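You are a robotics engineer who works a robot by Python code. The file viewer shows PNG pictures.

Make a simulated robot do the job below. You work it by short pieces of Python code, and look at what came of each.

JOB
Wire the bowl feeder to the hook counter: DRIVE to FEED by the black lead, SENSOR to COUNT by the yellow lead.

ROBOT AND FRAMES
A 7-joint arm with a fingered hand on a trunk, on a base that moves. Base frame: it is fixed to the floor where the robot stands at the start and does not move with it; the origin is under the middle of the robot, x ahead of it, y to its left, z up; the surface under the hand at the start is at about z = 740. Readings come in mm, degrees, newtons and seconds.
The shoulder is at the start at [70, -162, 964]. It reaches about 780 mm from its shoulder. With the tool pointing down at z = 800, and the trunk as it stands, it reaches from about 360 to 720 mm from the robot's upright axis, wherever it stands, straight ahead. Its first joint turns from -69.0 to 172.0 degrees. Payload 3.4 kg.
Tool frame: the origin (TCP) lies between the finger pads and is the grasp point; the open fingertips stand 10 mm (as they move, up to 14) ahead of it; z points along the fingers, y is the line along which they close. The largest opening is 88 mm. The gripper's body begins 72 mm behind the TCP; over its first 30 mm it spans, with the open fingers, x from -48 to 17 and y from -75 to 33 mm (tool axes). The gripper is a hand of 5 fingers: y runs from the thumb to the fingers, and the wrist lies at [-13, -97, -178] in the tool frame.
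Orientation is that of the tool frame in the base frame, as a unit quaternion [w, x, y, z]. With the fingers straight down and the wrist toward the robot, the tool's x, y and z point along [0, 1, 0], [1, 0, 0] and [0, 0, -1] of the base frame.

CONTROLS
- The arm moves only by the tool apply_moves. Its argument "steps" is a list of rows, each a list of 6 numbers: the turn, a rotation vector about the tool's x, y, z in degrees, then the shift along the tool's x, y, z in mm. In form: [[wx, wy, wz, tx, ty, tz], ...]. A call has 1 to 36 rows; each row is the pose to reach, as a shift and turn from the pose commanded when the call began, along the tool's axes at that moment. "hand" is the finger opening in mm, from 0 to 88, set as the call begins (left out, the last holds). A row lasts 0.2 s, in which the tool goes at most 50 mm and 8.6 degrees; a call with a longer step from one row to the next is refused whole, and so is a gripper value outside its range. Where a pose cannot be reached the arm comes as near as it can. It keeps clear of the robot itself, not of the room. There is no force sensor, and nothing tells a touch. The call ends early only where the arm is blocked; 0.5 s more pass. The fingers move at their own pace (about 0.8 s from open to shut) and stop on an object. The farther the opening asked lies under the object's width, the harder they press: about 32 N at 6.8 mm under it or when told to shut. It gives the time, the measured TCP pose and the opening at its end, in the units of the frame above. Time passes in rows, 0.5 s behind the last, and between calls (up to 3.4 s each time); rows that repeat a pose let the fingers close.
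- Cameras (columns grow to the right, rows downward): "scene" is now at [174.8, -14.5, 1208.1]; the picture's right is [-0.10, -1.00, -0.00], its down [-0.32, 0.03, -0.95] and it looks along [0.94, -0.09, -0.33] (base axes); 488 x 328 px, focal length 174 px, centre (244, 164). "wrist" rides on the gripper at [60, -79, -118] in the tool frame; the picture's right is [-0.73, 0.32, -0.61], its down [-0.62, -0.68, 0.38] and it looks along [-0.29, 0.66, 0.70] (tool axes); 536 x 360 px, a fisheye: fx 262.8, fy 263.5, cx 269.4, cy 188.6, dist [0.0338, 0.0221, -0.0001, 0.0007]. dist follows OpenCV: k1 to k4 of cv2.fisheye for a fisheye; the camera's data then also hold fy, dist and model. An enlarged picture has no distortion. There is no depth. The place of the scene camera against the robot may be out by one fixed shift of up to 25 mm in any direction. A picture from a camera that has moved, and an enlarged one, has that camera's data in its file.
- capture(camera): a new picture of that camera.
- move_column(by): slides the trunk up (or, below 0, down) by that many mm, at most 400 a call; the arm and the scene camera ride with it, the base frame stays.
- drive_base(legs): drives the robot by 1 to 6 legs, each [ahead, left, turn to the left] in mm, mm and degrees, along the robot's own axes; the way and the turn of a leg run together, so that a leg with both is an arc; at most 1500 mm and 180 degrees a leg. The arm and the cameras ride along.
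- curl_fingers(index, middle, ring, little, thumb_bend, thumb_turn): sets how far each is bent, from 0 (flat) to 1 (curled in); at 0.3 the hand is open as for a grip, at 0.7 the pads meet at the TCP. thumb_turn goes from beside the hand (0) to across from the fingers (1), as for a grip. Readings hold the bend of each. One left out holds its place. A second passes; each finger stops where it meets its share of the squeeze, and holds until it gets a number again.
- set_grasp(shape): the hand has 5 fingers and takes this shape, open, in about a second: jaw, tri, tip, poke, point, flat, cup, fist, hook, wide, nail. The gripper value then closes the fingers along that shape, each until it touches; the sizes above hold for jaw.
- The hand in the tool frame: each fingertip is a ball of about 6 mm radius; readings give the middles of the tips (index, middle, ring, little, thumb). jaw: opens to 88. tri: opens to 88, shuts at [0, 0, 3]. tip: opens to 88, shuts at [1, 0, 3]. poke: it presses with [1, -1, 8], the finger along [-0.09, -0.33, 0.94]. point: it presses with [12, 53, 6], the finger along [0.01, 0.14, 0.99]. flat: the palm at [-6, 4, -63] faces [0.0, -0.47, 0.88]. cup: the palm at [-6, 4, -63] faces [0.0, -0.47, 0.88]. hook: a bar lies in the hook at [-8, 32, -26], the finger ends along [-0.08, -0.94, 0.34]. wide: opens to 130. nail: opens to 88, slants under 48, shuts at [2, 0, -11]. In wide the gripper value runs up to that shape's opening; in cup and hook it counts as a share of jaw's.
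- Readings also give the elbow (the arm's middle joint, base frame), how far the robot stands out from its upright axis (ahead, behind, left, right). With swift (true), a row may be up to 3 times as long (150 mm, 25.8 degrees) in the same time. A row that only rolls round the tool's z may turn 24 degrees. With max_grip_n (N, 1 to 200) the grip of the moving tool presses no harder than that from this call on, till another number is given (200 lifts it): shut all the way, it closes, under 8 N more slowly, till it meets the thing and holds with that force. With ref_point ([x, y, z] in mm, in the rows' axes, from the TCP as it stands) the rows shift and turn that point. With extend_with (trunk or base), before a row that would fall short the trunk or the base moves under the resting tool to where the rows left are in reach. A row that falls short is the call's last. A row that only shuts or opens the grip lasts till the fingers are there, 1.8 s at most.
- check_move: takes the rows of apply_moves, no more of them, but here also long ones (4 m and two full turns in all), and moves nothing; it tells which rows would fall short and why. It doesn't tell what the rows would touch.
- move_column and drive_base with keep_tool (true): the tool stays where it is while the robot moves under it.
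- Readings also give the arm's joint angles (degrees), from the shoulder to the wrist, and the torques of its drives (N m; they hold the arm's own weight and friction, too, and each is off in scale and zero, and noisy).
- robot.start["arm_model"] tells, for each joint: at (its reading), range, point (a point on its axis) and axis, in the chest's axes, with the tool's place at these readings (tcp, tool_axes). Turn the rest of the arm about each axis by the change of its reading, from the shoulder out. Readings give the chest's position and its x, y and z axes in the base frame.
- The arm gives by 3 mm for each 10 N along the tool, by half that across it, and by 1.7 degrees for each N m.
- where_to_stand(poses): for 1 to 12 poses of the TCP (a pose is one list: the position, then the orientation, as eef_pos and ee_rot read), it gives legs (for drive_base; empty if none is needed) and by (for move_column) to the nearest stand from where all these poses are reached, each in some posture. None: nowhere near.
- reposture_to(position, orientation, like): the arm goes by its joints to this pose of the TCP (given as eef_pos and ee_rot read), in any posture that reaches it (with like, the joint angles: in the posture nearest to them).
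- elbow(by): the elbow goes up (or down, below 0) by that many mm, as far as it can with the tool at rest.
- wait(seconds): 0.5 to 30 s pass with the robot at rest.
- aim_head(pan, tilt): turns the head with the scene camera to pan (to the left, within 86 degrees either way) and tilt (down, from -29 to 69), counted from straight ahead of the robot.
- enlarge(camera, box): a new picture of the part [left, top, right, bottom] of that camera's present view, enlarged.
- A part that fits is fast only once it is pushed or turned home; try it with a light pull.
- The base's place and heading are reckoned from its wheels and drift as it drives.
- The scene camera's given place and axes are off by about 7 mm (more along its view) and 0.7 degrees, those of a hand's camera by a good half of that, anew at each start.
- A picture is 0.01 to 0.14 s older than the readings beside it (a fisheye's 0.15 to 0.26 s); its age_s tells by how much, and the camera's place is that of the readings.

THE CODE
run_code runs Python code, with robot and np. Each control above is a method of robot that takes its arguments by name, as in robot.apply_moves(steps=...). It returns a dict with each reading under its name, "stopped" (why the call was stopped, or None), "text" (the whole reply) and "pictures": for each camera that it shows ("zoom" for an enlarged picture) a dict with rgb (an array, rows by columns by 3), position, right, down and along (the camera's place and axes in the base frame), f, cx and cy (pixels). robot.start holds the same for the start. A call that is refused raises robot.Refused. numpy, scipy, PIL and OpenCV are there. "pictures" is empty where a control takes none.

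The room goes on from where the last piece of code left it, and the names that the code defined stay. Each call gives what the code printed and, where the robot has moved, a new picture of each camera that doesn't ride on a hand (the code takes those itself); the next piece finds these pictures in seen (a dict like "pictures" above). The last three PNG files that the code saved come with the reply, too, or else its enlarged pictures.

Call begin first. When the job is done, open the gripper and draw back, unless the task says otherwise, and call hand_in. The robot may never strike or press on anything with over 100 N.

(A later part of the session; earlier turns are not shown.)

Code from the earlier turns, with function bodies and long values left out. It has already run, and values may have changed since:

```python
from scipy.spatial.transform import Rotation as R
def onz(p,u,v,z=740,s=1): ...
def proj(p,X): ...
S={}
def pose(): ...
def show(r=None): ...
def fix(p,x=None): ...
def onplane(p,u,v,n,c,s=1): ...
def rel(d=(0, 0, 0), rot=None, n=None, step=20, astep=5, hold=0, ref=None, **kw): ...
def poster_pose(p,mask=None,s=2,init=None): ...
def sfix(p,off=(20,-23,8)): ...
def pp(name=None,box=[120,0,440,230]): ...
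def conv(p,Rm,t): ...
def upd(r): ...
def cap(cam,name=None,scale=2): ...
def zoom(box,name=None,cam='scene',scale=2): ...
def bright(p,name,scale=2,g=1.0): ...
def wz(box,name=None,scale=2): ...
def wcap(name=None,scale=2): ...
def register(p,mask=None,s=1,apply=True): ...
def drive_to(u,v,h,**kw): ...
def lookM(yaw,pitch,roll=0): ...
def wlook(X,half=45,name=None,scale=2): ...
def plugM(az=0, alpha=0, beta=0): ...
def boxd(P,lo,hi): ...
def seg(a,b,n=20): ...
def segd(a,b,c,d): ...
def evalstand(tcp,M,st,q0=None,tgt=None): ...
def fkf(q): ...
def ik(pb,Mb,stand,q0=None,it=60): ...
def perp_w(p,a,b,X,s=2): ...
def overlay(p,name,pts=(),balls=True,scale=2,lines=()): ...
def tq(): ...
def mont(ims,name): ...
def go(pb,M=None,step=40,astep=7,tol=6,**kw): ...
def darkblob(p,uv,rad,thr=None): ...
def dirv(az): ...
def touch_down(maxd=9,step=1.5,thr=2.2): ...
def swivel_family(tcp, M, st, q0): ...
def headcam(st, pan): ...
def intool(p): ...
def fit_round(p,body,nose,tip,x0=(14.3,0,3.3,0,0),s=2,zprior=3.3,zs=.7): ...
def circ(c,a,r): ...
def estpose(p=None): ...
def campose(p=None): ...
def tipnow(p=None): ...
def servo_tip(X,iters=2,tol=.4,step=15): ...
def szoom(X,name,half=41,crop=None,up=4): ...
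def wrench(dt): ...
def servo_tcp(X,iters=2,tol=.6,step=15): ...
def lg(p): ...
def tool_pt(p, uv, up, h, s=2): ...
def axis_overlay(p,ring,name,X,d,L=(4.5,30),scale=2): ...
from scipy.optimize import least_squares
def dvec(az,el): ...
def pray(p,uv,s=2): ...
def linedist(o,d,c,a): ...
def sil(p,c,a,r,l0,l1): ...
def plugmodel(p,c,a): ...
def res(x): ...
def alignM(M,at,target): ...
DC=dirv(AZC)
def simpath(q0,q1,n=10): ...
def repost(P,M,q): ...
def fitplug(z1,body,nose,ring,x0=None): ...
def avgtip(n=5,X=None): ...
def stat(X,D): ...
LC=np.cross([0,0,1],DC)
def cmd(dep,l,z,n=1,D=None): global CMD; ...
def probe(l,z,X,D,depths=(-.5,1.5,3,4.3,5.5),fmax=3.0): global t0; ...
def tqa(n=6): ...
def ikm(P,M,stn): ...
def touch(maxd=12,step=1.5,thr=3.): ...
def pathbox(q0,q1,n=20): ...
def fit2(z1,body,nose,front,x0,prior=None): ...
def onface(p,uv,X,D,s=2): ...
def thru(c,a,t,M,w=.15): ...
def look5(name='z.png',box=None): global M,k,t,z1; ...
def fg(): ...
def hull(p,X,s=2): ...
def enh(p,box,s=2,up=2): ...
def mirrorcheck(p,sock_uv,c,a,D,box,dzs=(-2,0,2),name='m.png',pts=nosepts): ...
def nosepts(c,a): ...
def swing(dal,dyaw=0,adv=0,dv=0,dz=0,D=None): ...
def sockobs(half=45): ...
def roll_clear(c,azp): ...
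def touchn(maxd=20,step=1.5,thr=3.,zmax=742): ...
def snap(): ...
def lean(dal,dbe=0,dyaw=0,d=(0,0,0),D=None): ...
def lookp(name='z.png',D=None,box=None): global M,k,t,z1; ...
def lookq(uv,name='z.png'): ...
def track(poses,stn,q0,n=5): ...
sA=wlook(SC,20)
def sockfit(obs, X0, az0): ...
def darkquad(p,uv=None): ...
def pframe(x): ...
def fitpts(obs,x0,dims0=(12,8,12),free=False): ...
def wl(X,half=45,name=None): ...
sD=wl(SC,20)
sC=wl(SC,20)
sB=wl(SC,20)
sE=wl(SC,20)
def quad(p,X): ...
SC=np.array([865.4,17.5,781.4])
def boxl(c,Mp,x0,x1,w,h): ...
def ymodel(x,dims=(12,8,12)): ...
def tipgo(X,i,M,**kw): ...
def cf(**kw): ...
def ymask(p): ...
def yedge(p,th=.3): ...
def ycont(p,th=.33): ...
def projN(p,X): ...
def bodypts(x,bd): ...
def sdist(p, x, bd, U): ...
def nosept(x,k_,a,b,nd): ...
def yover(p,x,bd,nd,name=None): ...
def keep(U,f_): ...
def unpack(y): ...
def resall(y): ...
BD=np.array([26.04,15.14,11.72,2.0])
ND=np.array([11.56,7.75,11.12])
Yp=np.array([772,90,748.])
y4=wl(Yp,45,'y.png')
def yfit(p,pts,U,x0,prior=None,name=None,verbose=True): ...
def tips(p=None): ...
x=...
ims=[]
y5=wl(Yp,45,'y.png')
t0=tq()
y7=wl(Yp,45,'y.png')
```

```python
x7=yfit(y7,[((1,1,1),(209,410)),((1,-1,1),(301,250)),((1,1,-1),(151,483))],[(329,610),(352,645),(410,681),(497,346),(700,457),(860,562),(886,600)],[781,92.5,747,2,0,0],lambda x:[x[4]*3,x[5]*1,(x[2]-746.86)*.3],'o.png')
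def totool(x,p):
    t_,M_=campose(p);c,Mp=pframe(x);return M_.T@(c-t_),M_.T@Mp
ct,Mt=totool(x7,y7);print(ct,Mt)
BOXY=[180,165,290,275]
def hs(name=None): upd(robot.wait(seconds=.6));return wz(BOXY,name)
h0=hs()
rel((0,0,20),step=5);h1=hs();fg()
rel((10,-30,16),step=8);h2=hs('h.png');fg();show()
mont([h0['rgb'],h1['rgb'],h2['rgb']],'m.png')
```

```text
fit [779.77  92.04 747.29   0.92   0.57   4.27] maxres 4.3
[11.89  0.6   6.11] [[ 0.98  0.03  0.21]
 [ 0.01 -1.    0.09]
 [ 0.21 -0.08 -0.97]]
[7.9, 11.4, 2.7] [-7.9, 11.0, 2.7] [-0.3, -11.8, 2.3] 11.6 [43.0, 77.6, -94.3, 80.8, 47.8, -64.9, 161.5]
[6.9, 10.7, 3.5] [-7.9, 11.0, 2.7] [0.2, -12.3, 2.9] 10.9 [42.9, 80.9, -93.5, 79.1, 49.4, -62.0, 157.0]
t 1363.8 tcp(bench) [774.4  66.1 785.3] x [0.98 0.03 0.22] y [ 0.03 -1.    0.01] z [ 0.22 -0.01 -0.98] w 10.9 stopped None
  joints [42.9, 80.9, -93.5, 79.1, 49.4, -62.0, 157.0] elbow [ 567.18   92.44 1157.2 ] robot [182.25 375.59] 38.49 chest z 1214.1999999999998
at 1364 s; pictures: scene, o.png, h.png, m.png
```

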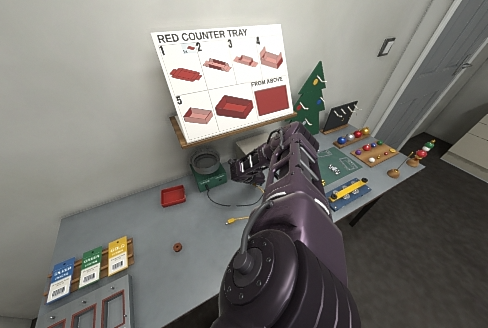

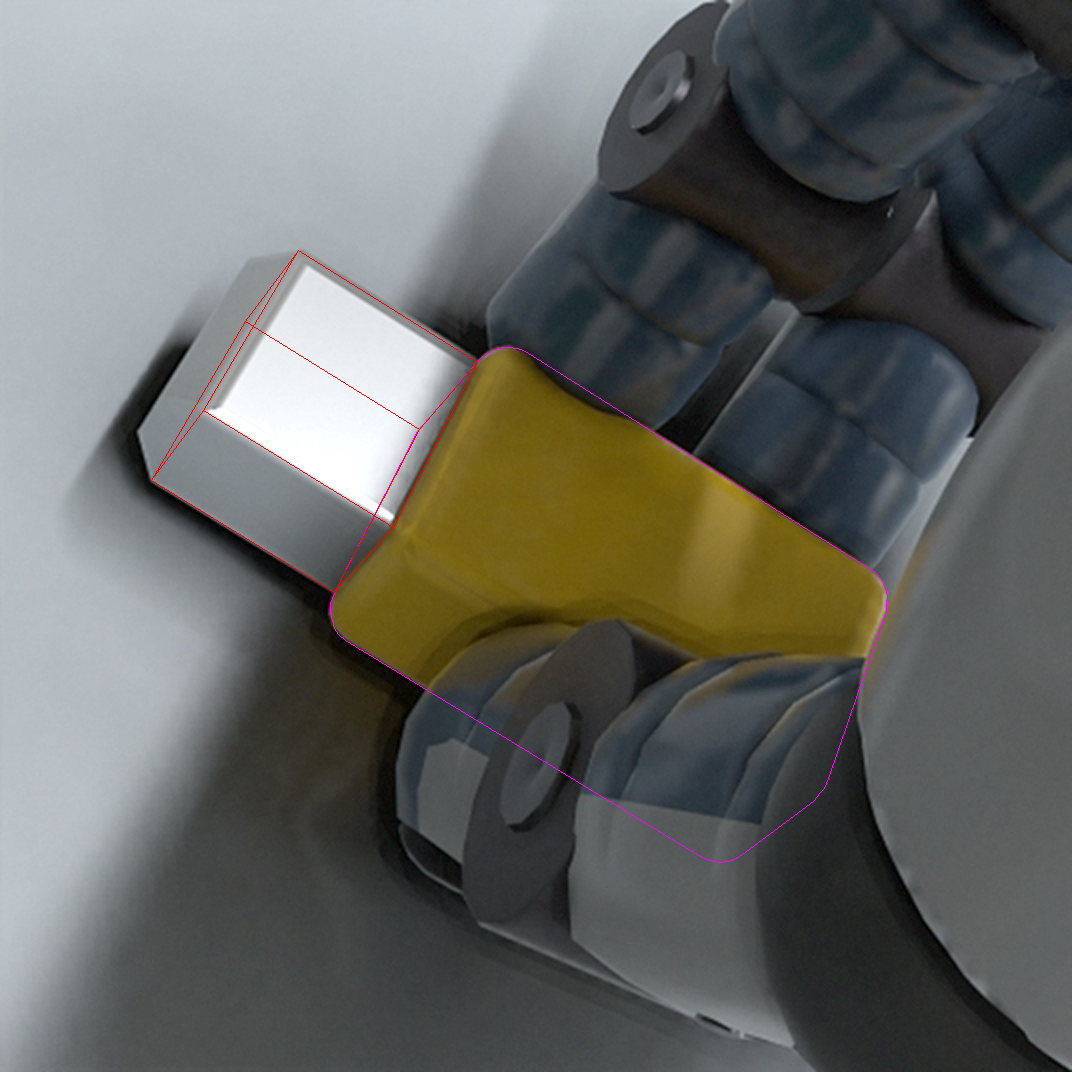

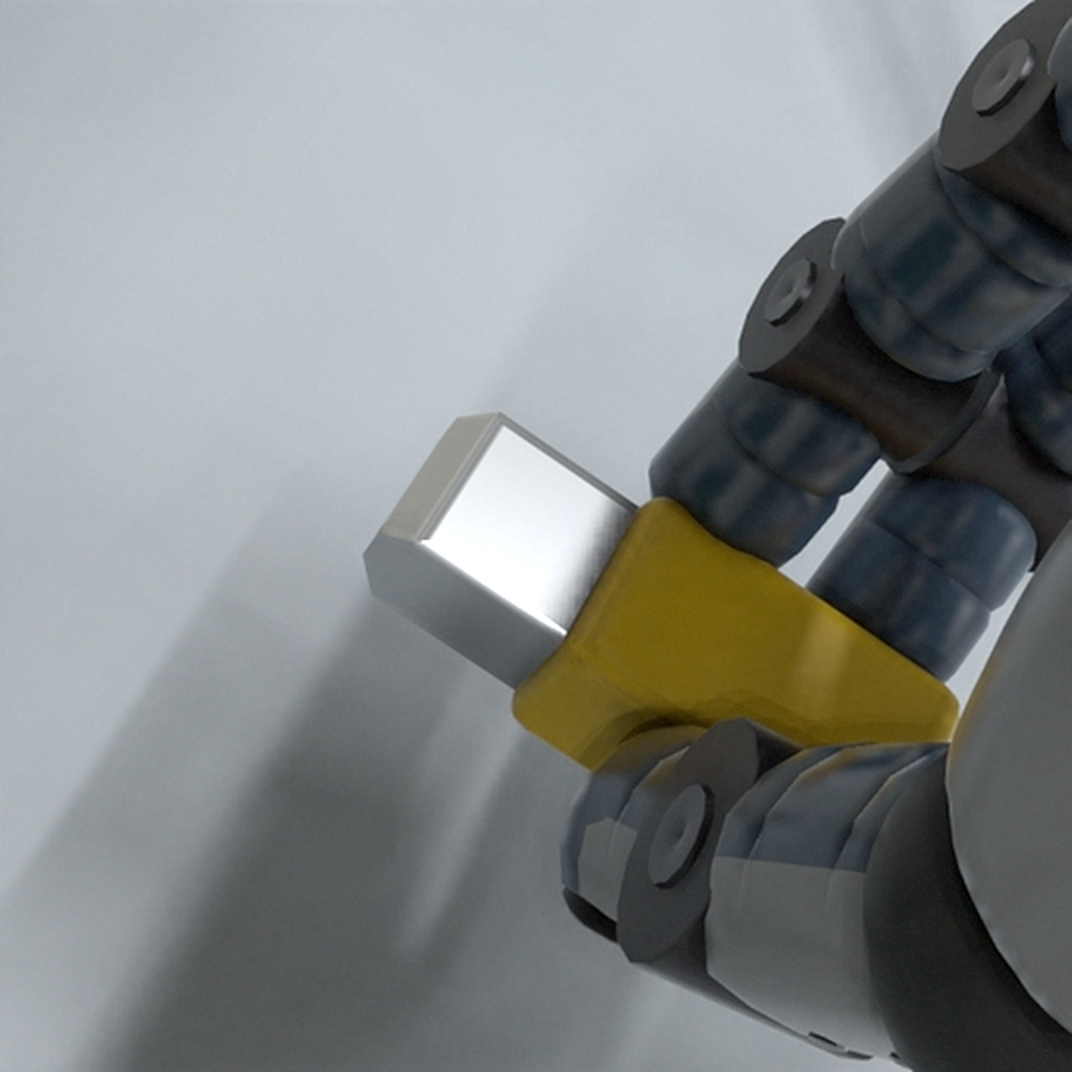

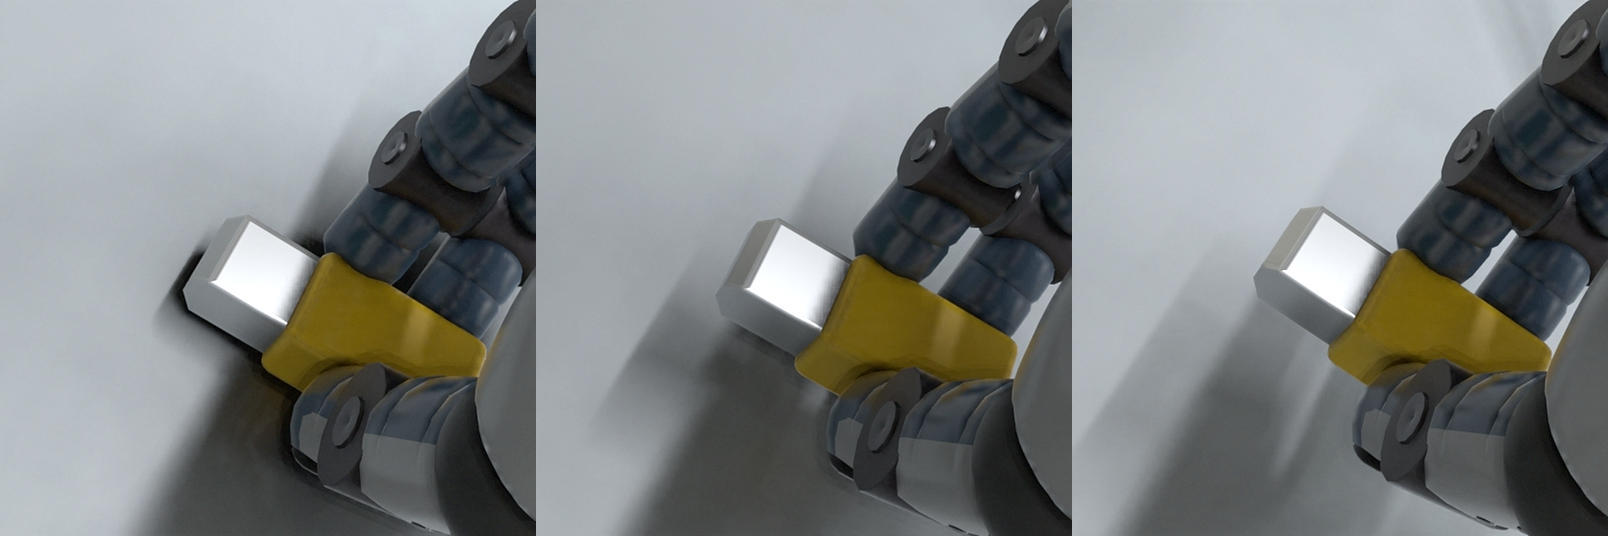

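```python
def frtool(ct,Mt,p):
    t_,M_=campose(p);e=R.from_matrix(M_@Mt).as_euler('ZYX',degrees=True);return np.r_[t_+M_@ct,e[0],-e[1],e[2]]
x2=yfit(h2,[((1,1,1),(421,541)),((1,-1,1),(501,412)),((1,1,-1),(373,594))],[(513,706),(530,733),(583,767),(660,497),(800,586),(940,680),(958,710)],frtool(ct,Mt,h2),None,'o.png')
print(totool(x2,h2))
upd(robot.wait(seconds=2));h3=hs('h.png');fg()
mont([h2['rgb'],h3['rgb']],'m.png')
```

```text
fit [789.08  65.29 780.93   0.27   3.61   3.94] maxres 1.1
(array([12.16,  1.08,  6.5 ]), array([[ 0.99,  0.04,  0.16],
       [ 0.02, -1.  ,  0.08],
       [ 0.16, -0.07, -0.98]]))
[6.9, 10.7, 3.5] [-7.9, 11.0, 2.7] [0.6, -12.3, 2.0] 11.0 [42.9, 80.9, -93.5, 79.1, 49.4, -62.0, 157.0]
at 1366 s; pictures: scene, o.png, h.png, m.png
```

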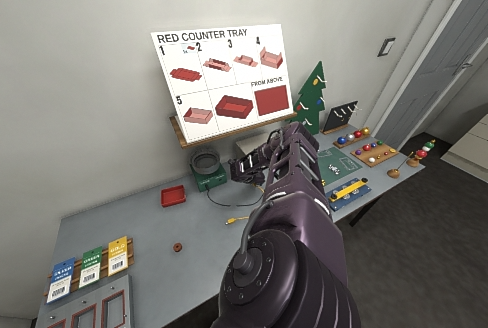

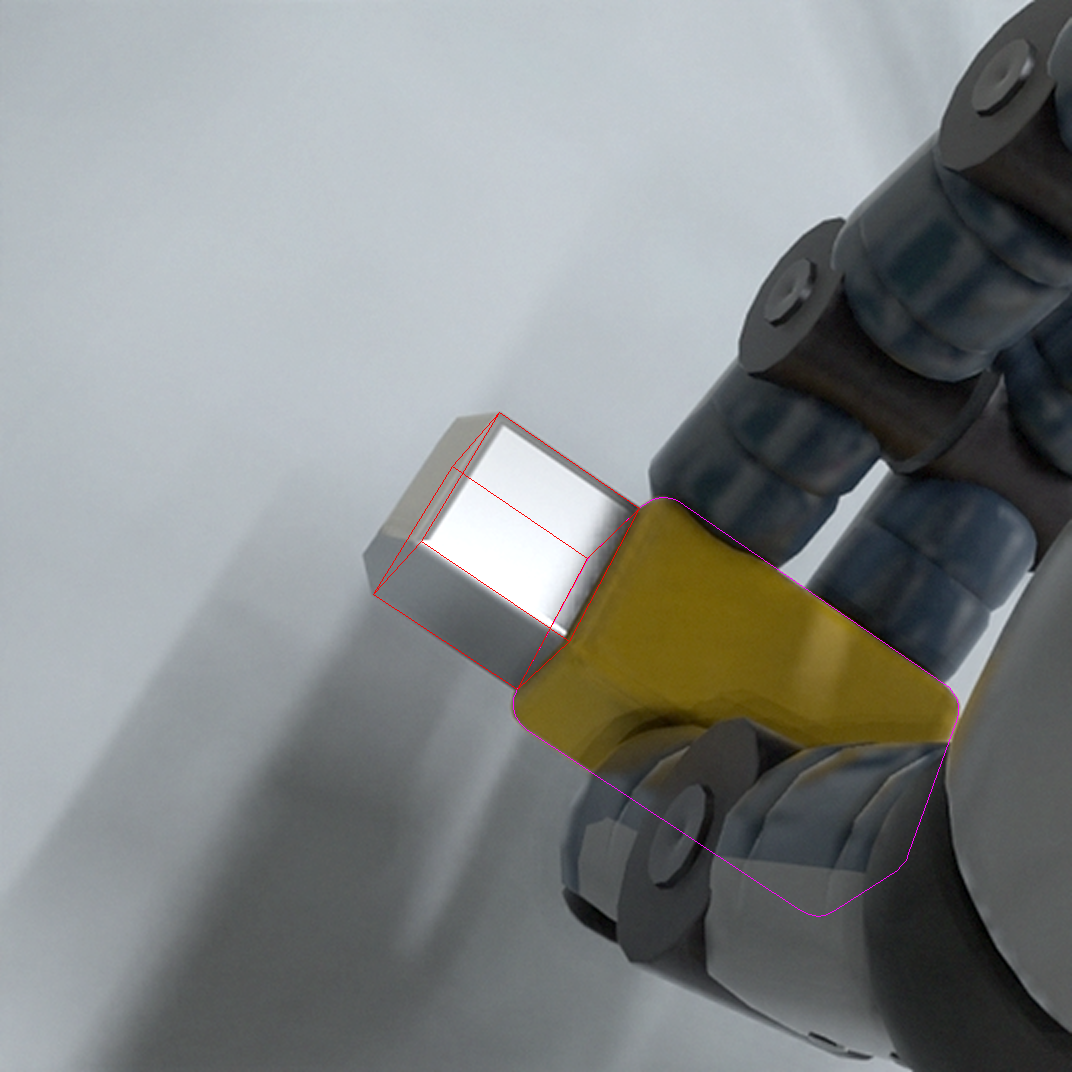

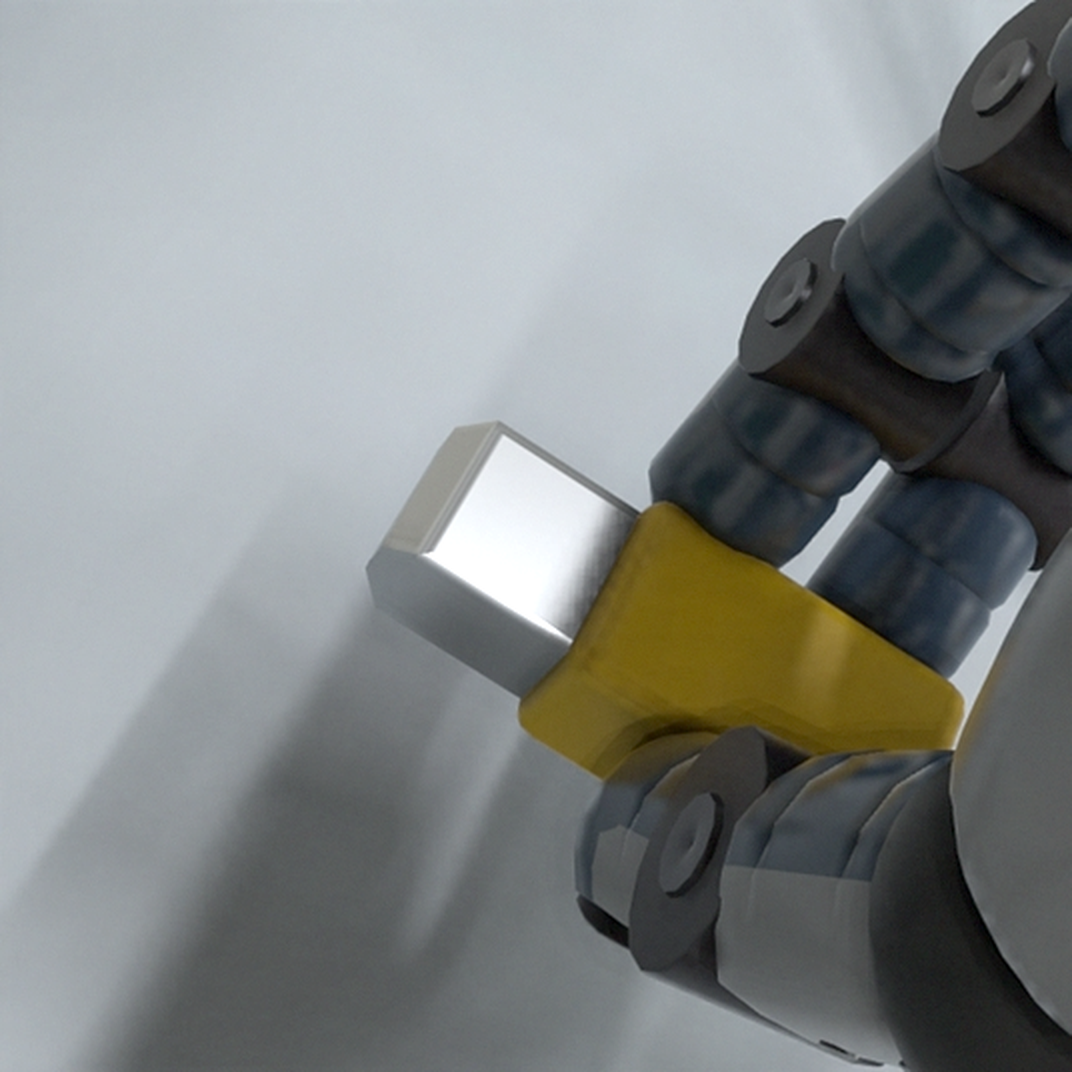

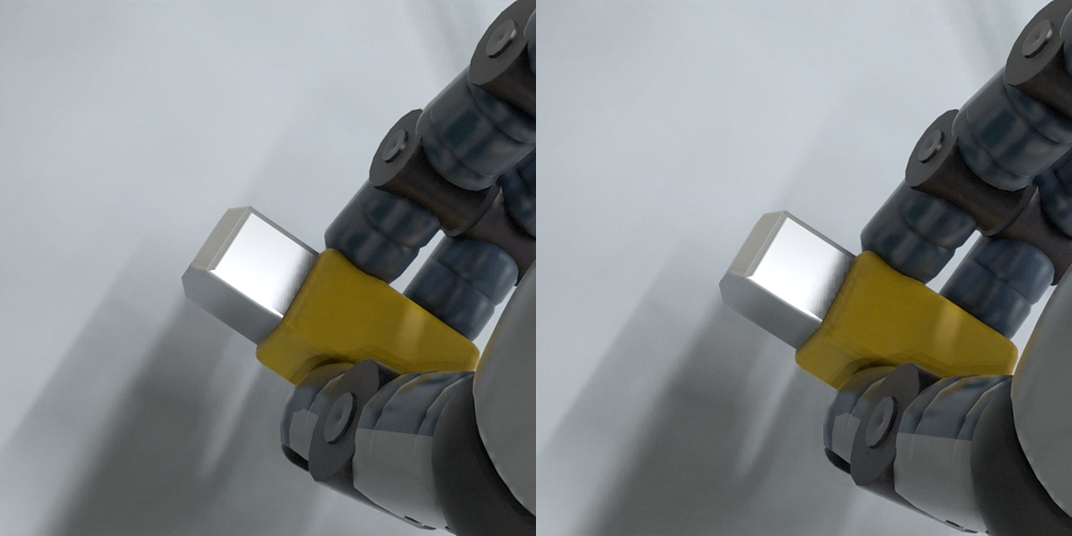

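```python
x3=yfit(h3,[((1,1,1),(424,553)),((1,-1,1),(499,421)),((1,1,-1),(377,606))],[(519,713),(536,740),(590,772),(668,502),(800,584),(945,677),(964,706)],x2,None)
ct,Mt=totool(x3,h3);print(ct)
def plugnow(p=None):
    if p is None: p=fix(cap('wrist'))
    return frtool(ct,Mt,p)
def placeplug(c,az,el=0,roll=0,frac=1.,step=8,x=None):
    if x is None: x=plugnow()
    c0,M0=pframe(x);c1,M1=pframe(np.r_[c,az,el,roll]);rv=R.from_matrix(M1@M0.T).as_rotvec(degrees=True)
    print('move',(c1-c0).round(1),'rot',rv.round(1));rel((c1-c0),rot=rv*frac,ref=c0,step=step,astep=2)
placeplug(SC-36*DC,1.2,0.3,0.5,x=x3)
upd(robot.wait(seconds=.6));BOXW=[135,140,285,290]
h4=wz(BOXW,'h.png');fg();print(plugnow(h4))
```

```text
fit [788.58  65.59 780.75   1.8    3.13   4.05] maxres 1.3
[11.73  0.83  6.49]
move [ 40.8 -48.9   0.6] rot [-3.6  2.7 -0.7]
[8.4, 11.1, 3.0] [-7.9, 11.0, 2.7] [-1.7, -11.9, 1.8] 12.1 [42.7, 74.6, -91.8, 56.4, 57.2, -57.7, 139.2]
[829.91  13.9  780.61   1.05   0.49   0.55]
at 1369 s; pictures: scene, h.png
```

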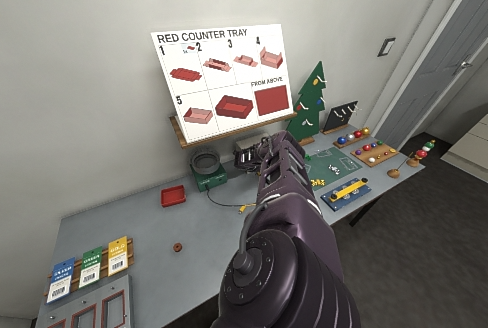

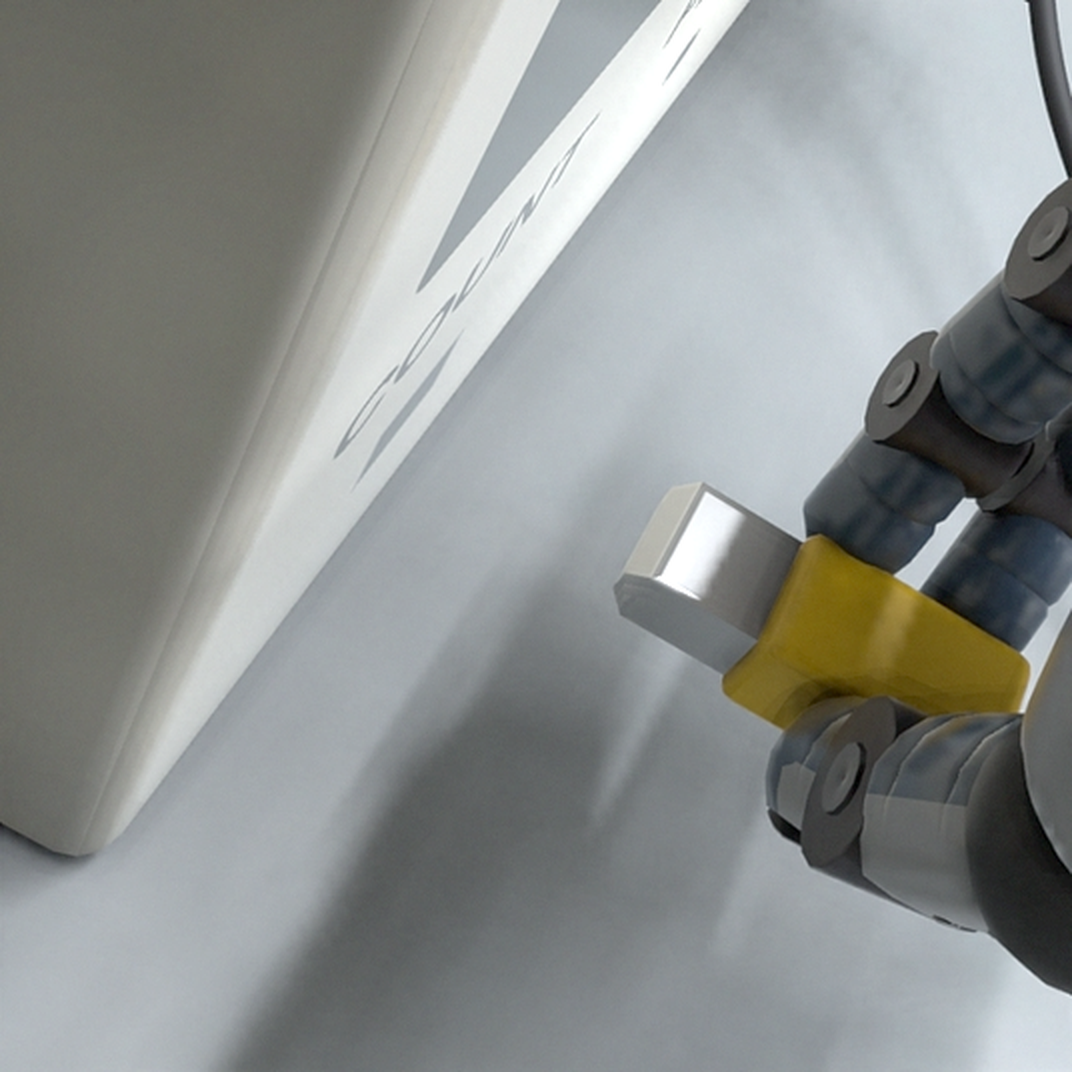

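```python
h5=wz(BOXY,'h.png');s5=wlook(SC,22,'s.png')
print(h5['position'],s5['position'],h4['position'],(proj(s5,SC)+.5)*2)
```

```text
[853.87 103.04 910.65] [853.87 103.04 910.65] [853.87 103.04 910.65] [558.18 545.51]
at 1369 s; pictures: h.png, s.png
```

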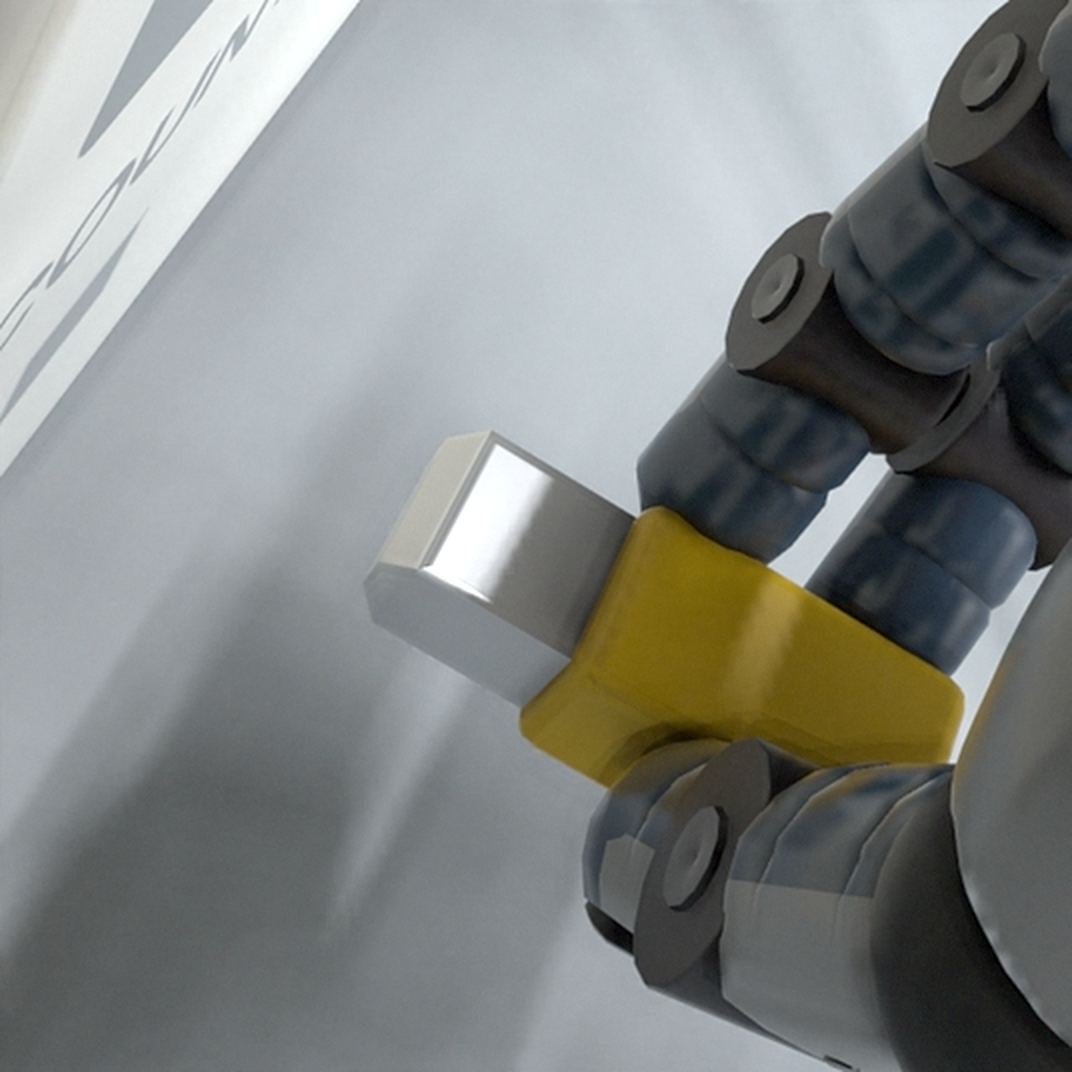

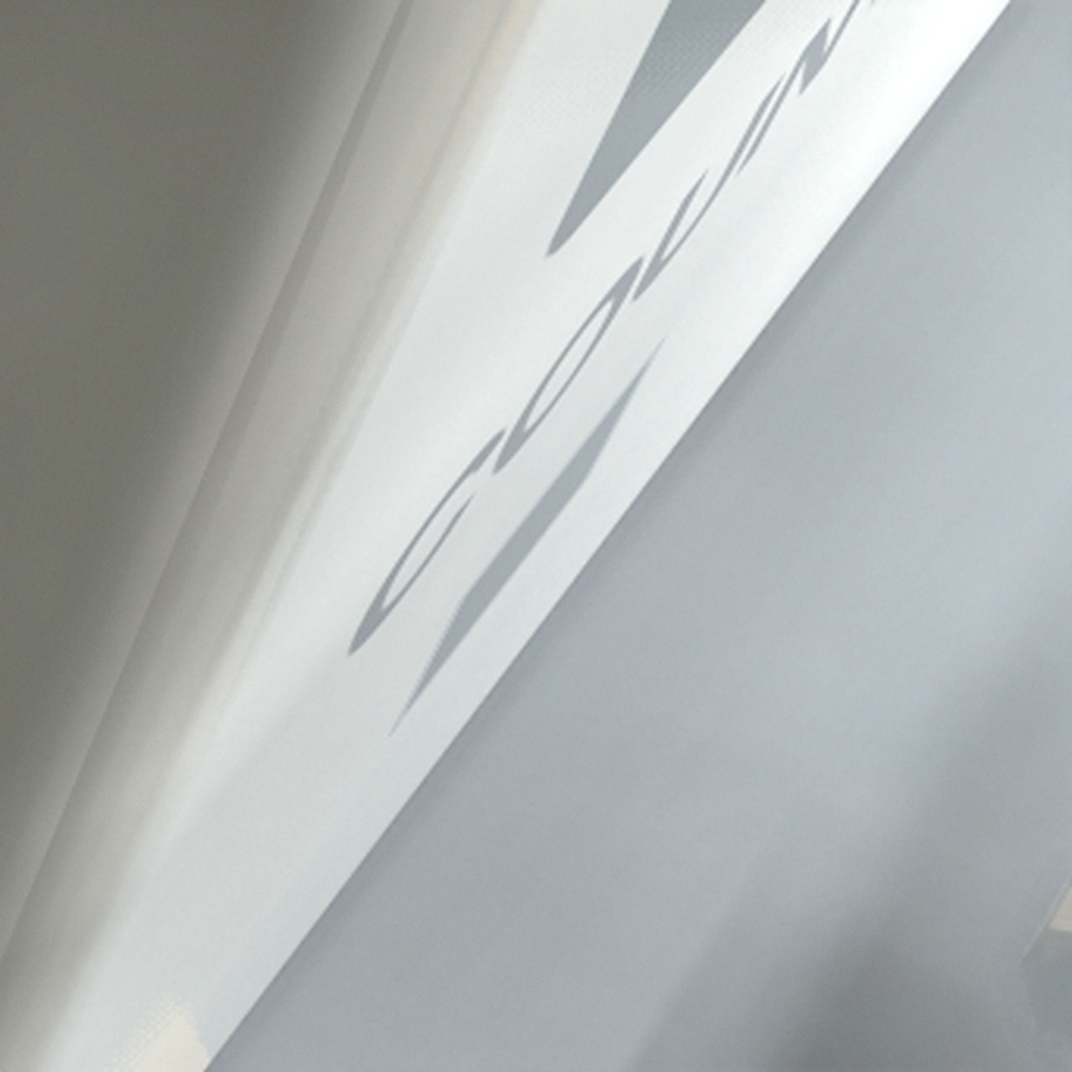

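```python
x5=yfit(h5,[((1,1,1),(419,567)),((1,-1,1),(492,431)),((1,1,-1),(375,620))],[(519,718),(537,747),(600,784),(660,506),(800,586),(947,676),(965,703)],plugnow(h5),None,'o.png')
ct5,Mt5=totool(x5,h5);print('tool',ct5,'tips',S['fingertips'][0],S['fingertips'][1],S['fingertips'][4])
# outer frame size from earlier views
obsO=[(sA,[(227,283),(338,199),(339,276),(233,358)]),(sB,[(101,313),(341,155),(405,221),(188,373)]),(sE,[(239,268),(359,189),(357,290),(243,370)])]
xo=sockfit(obsO,SC,1.2)
def sock1(p,cs,wh,az,X0,sig=None,s=2):
    L=np.array([-np.sin(np.radians(az)),np.cos(np.radians(az)),0]);Z=np.array([0,0,1.])
    def res(x):
        r=[]
        for (a,b),uv in zip([(1,1),(-1,1),(-1,-1),(1,-1)],cs): r+=list(((proj(p,x+a*wh[0]/2*L+b*wh[1]/2*Z)+.5)*s-.5-uv)/3)
        if sig: r.append((x[2]-X0[2])/sig)
        return r
    f=least_squares(res,X0);return f.x,np.abs(f.fun).max()
cs=[(466,595),(666,336),(578,487),(389,738)]
print(sock1(s5,cs,xo[4:6],1.2,SC),sock1(s5,cs,xo[4:6],1.2,SC,.2))
def offs(x,X,D):
    c,Mp=pframe(x);e=c+14*Mp[:,0]-X;L=np.cross([0,0,1],D);return np.array([e@D,e@L,e[2]]).round(2)
for zz in (780.4,781.4,782.4): print(zz,offs(x5,onz(s5,526,539,zz,2),DC))
```

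```text
fit [829.78  14.28 780.36   2.35  -0.2   -0.54] maxres 1.0
tool [11.57  0.43  6.68] tips [8.4, 11.1, 3.0] [-7.9, 11.0, 2.7] [-1.7, -11.9, 1.8]
[864.74  17.44 782.82   0.94  14.09  10.55] res per view [[0.01, -0.57], [0.53, 0.86], [-0.71, -0.57]]
(array([866.6 ,  16.91, 779.91]), np.float64(2.093829050662786)) (array([866.46,  17.85, 781.35]), np.float64(2.334895490103918))
780.4 [-22.78  -2.    -0.09]
781.4 [-22.7   -2.66  -1.09]
782.4 [-22.62  -3.32  -2.09]
at 1369 s; pictures: o.png
```

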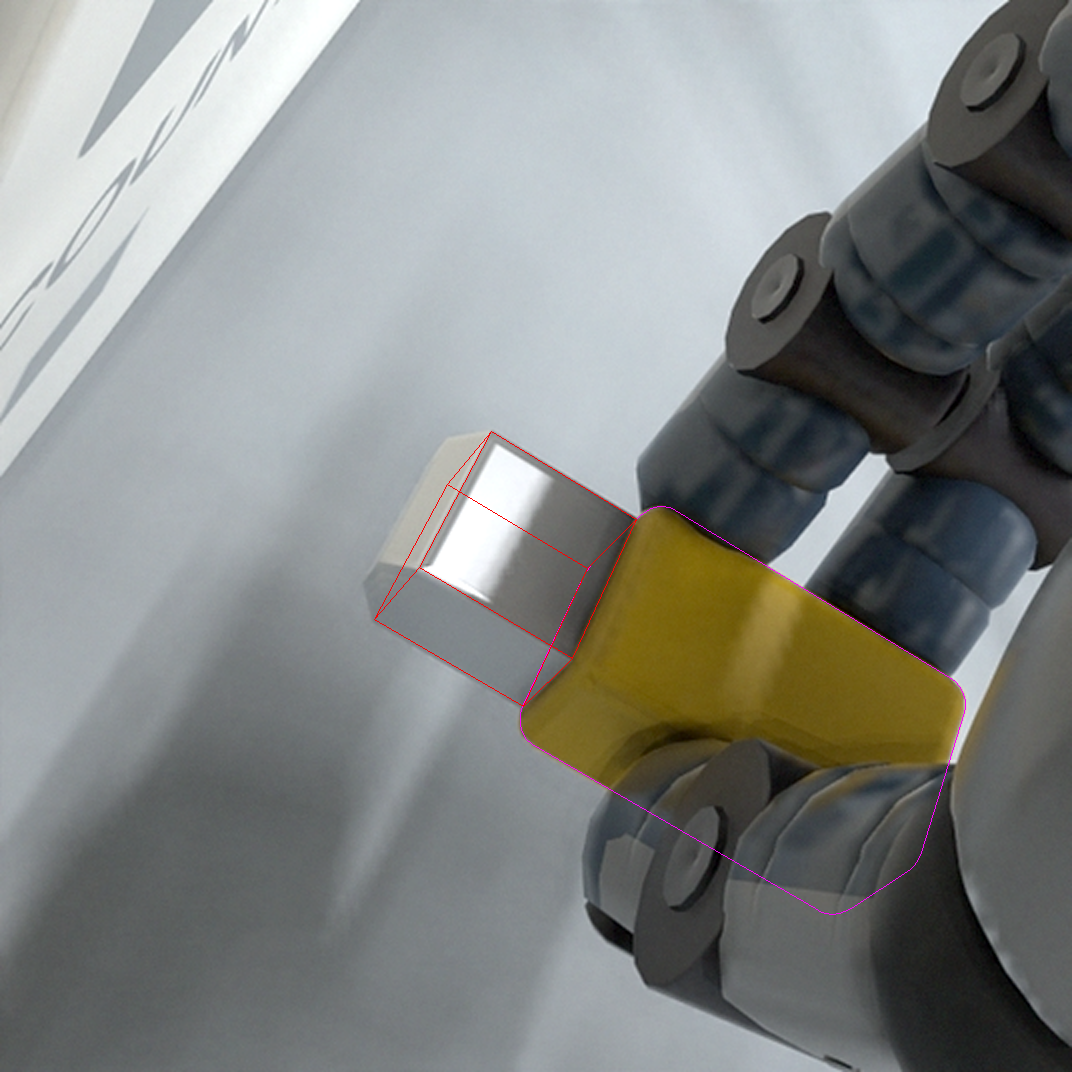

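```python
ct,Mt=ct5,Mt5
c_,Mp_=pframe(x5)
rel(4*DC+2.4*LC+[0,0,.7],rot=(0,0,-.6),ref=c_+14*Mp_[:,0],n=3)
h6=hs('h.png');s6=wlook(SC,22,'s.png');fg();print(plugnow(h6))
```

```text
[8.4, 11.1, 3.0] [-6.7, 11.8, 2.3] [-0.1, -12.2, 3.3] 11.7 [43.2, 73.9, -91.3, 55.2, 57.6, -58.4, 138.3]
[833.95  17.43 783.4    1.79  -0.25  -0.55]
at 1371 s; pictures: scene, h.png, s.png
```

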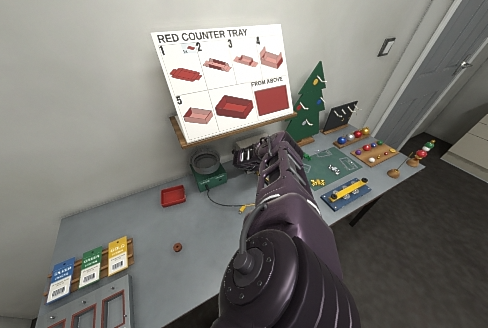

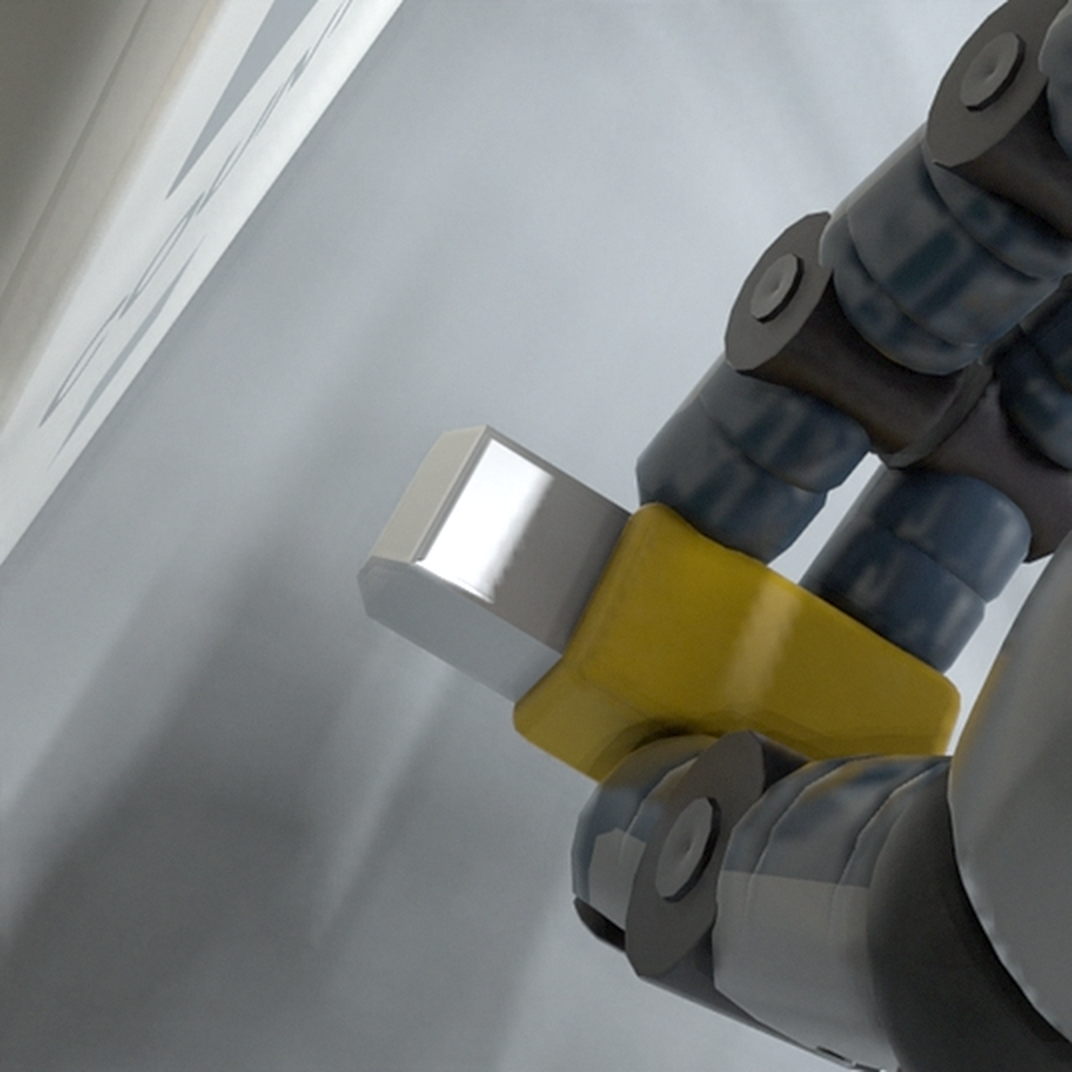

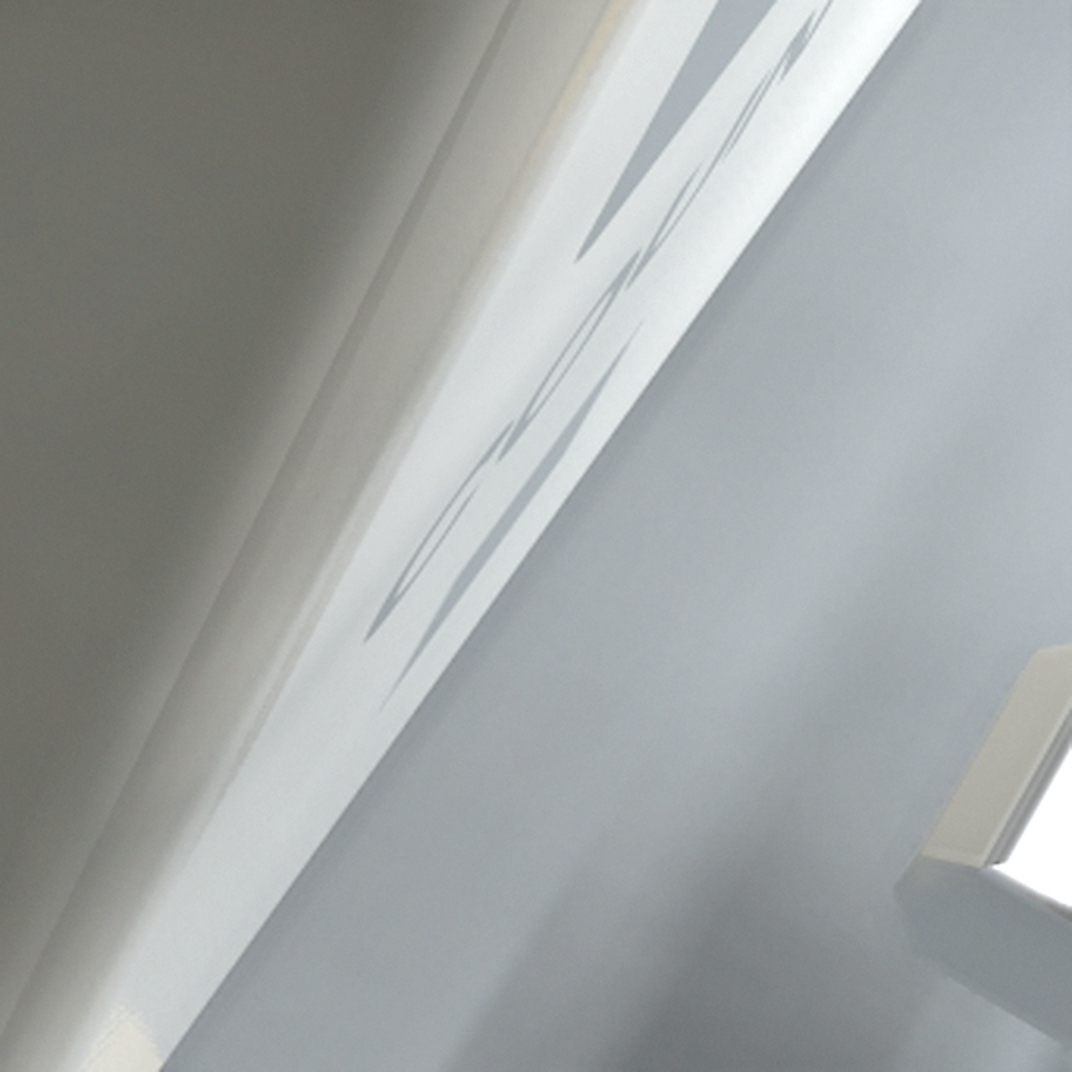

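```python
x6=yfit(h6,[((1,1,1),(412,562)),((1,-1,1),(486,425)),((1,1,-1),(369,616))],[(513,715),(531,743),(594,779),(654,503),(800,585),(943,677),(960,703)],plugnow(h6),None)
ct6,Mt6=totool(x6,h6);print('tool',ct6,'reading-based',pose()[0]+pose()[1]@ct6, 'h5 reading-based',h5['tcp'][0]+h5['tcp'][1]@ct5)
for zz in (781.4,782.4,783.4): print(zz,offs(x6,onz(s6,513,517,zz,2),DC))
print([ (campose(p)[0]-p['tcp'][0]).round(1) for p in (sA,sB,sC,sD,sE,y4,y7,h2,h5,h6)])
```

```text
fit [834.37  17.26 783.17   1.47  -0.65  -0.68] maxres 3.1
tool [11.95  0.59  6.99] reading-based [832.85  17.11 782.83] h5 reading-based [828.25  14.77 781.77]
781.4 [-18.56   0.12   1.61]
782.4 [-18.51  -0.54   0.61]
783.4 [-18.47  -1.21  -0.39]
[array([ 0.8, -1.7, -0.4]), array([ 1.2, -0.5,  0.5]), array([-0.1,  0.1, -1.6]), array([1.4, 1. , 0.4]), array([ 0.5, -0.9,  0.2]), array([ 1.4, -0.5, -0.9]), array([ 1. , -0.8,  0.1]), array([ 1.4, -0.1, -0.7]), array([ 1.5, -0.5, -1.4]), array([1.5, 0.2, 0.3])]
at 1371 s; pictures: none, as the robot has not moved
```

```python
ct,Mt=ct6,Mt6
def tipoff(X,D):
    t_,M_=pose();c=t_+M_@ct;a=M_@Mt[:,0];e=c+14*a-X;L=np.cross([0,0,1],D);return np.array([e@D,e@L,e[2]])
e6=tipoff(SC,DC)-np.array([-18.5,-.5,.6]);print('bias',e6)
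rel(12*DC+.5*LC+[0,0,-.6],n=4);rel(2.5*DC,n=1);t0=tq();dep=-4.
for i in range(10):
    rel(1.5*DC,n=1);dep+=1.5;F_=wrench(tq()-t0);print(dep,(tipoff(SC,DC)-e6).round(1),F_.round(1),S['fingertips'][0],S['fingertips'][4])
    if -F_@DC>4.5: break
h7=hs('h.png')
```

```text
bias [-0.06  0.95  0.65]
-2.5 [-1.5 -1.5  0.3] [ 0.3 -0.5 -0.2] [8.4, 11.1, 3.0] [-0.6, -11.7, 3.9]
-1.0 [-1.2  0.1  0.3] [-0.4  0.2 -0.1] [8.4, 11.1, 3.0] [-0.6, -11.7, 3.9]
0.5 [ 1.3 -0.5 -0.6] [ 0.1 -0.   0.6] [8.4, 11.1, 3.0] [-0.6, -11.7, 3.9]
2.0 [ 1.5 -0.8 -0.5] [-0.6  0.5  1.7] [8.4, 11.1, 3.0] [-0.6, -11.7, 3.9]
3.5 [ 3.7 -0.4 -0.5] [-1.  -0.4 -0.8] [8.4, 11.1, 3.0] [-0.6, -11.7, 3.9]
5.0 [ 5.  -0.8 -0.9] [-2.4  0.6  0.6] [7.2, 11.4, 2.4] [-0.3, -11.9, 1.1]
6.5 [4.8 0.2 0.7] [-2.9 -1.3 -0.1] [7.2, 11.4, 2.4] [-0.7, -12.3, 1.5]
8.0 [ 7.3 -0.1  0.7] [-5.   0.2  1. ] [7.2, 11.4, 2.4] [-1.8, -11.4, 1.6]
at 1378 s; pictures: scene, h.png
```

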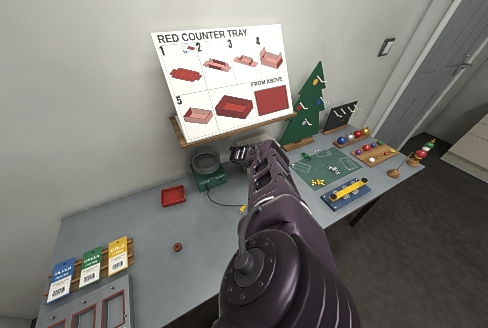

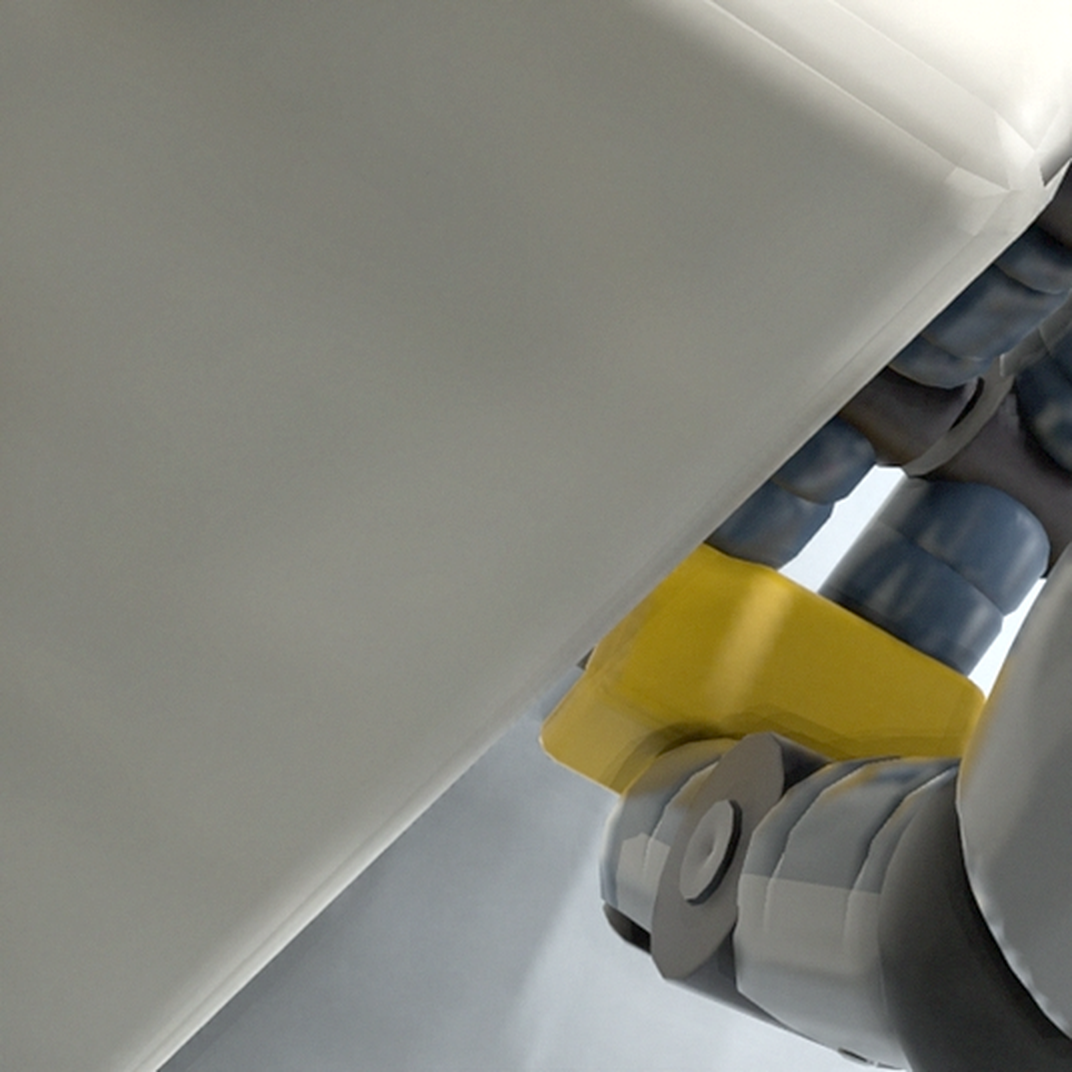

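```python
rel((0,0,0),n=1,hold=2,max_grip_n=22);ims=[hs()['rgb']]
for i in range(6):
    rel(1.3*DC,n=1);dep+=1.3;F_=wrench(tq()-t0);print(round(dep,1),(tipoff(SC,DC)-e6).round(1),F_.round(1),S['fingertips'][0],S['fingertips'][4],'index gap',((SC-tips()[0])@DC).round(1))
    if i%2: ims.append(hs()['rgb'])
    if -F_@DC>13: break
h8=hs('h.png');mont(ims,'m.png')
```

```text
9.3 [ 7.  -1.9  1.1] [-6.6  0.1  0.9] [8.8, 9.6, 3.4] [-1.6, -10.7, 2.1] index gap 10.9
10.6 [10.5 -2.4 -0.4] [-5.8 -0.7 -1. ] [7.7, 10.7, 2.8] [-1.6, -10.7, 2.1] index gap 8.6
11.9 [10.4 -0.6  0.7] [-6.5  2.2  2.6] [5.6, 10.0, 3.0] [-1.2, -11.8, 1.3] index gap 10.7
13.2 [10.8 -0.6  0.7] [-7.6 -0.1 -0.5] [5.6, 10.0, 3.0] [-1.2, -11.8, 1.3] index gap 10.3
14.5 [10.8 -1.1  1.3] [-11.2   1.3  -0.2] [5.6, 10.0, 3.0] [-2.7, -11.5, 1.5] index gap 10.4
15.8 [11.3 -1.2  1.4] [-13.5   1.8   0.9] [5.6, 10.0, 3.0] [-2.7, -11.5, 1.5] index gap 9.8
at 1385 s; pictures: scene, h.png
```

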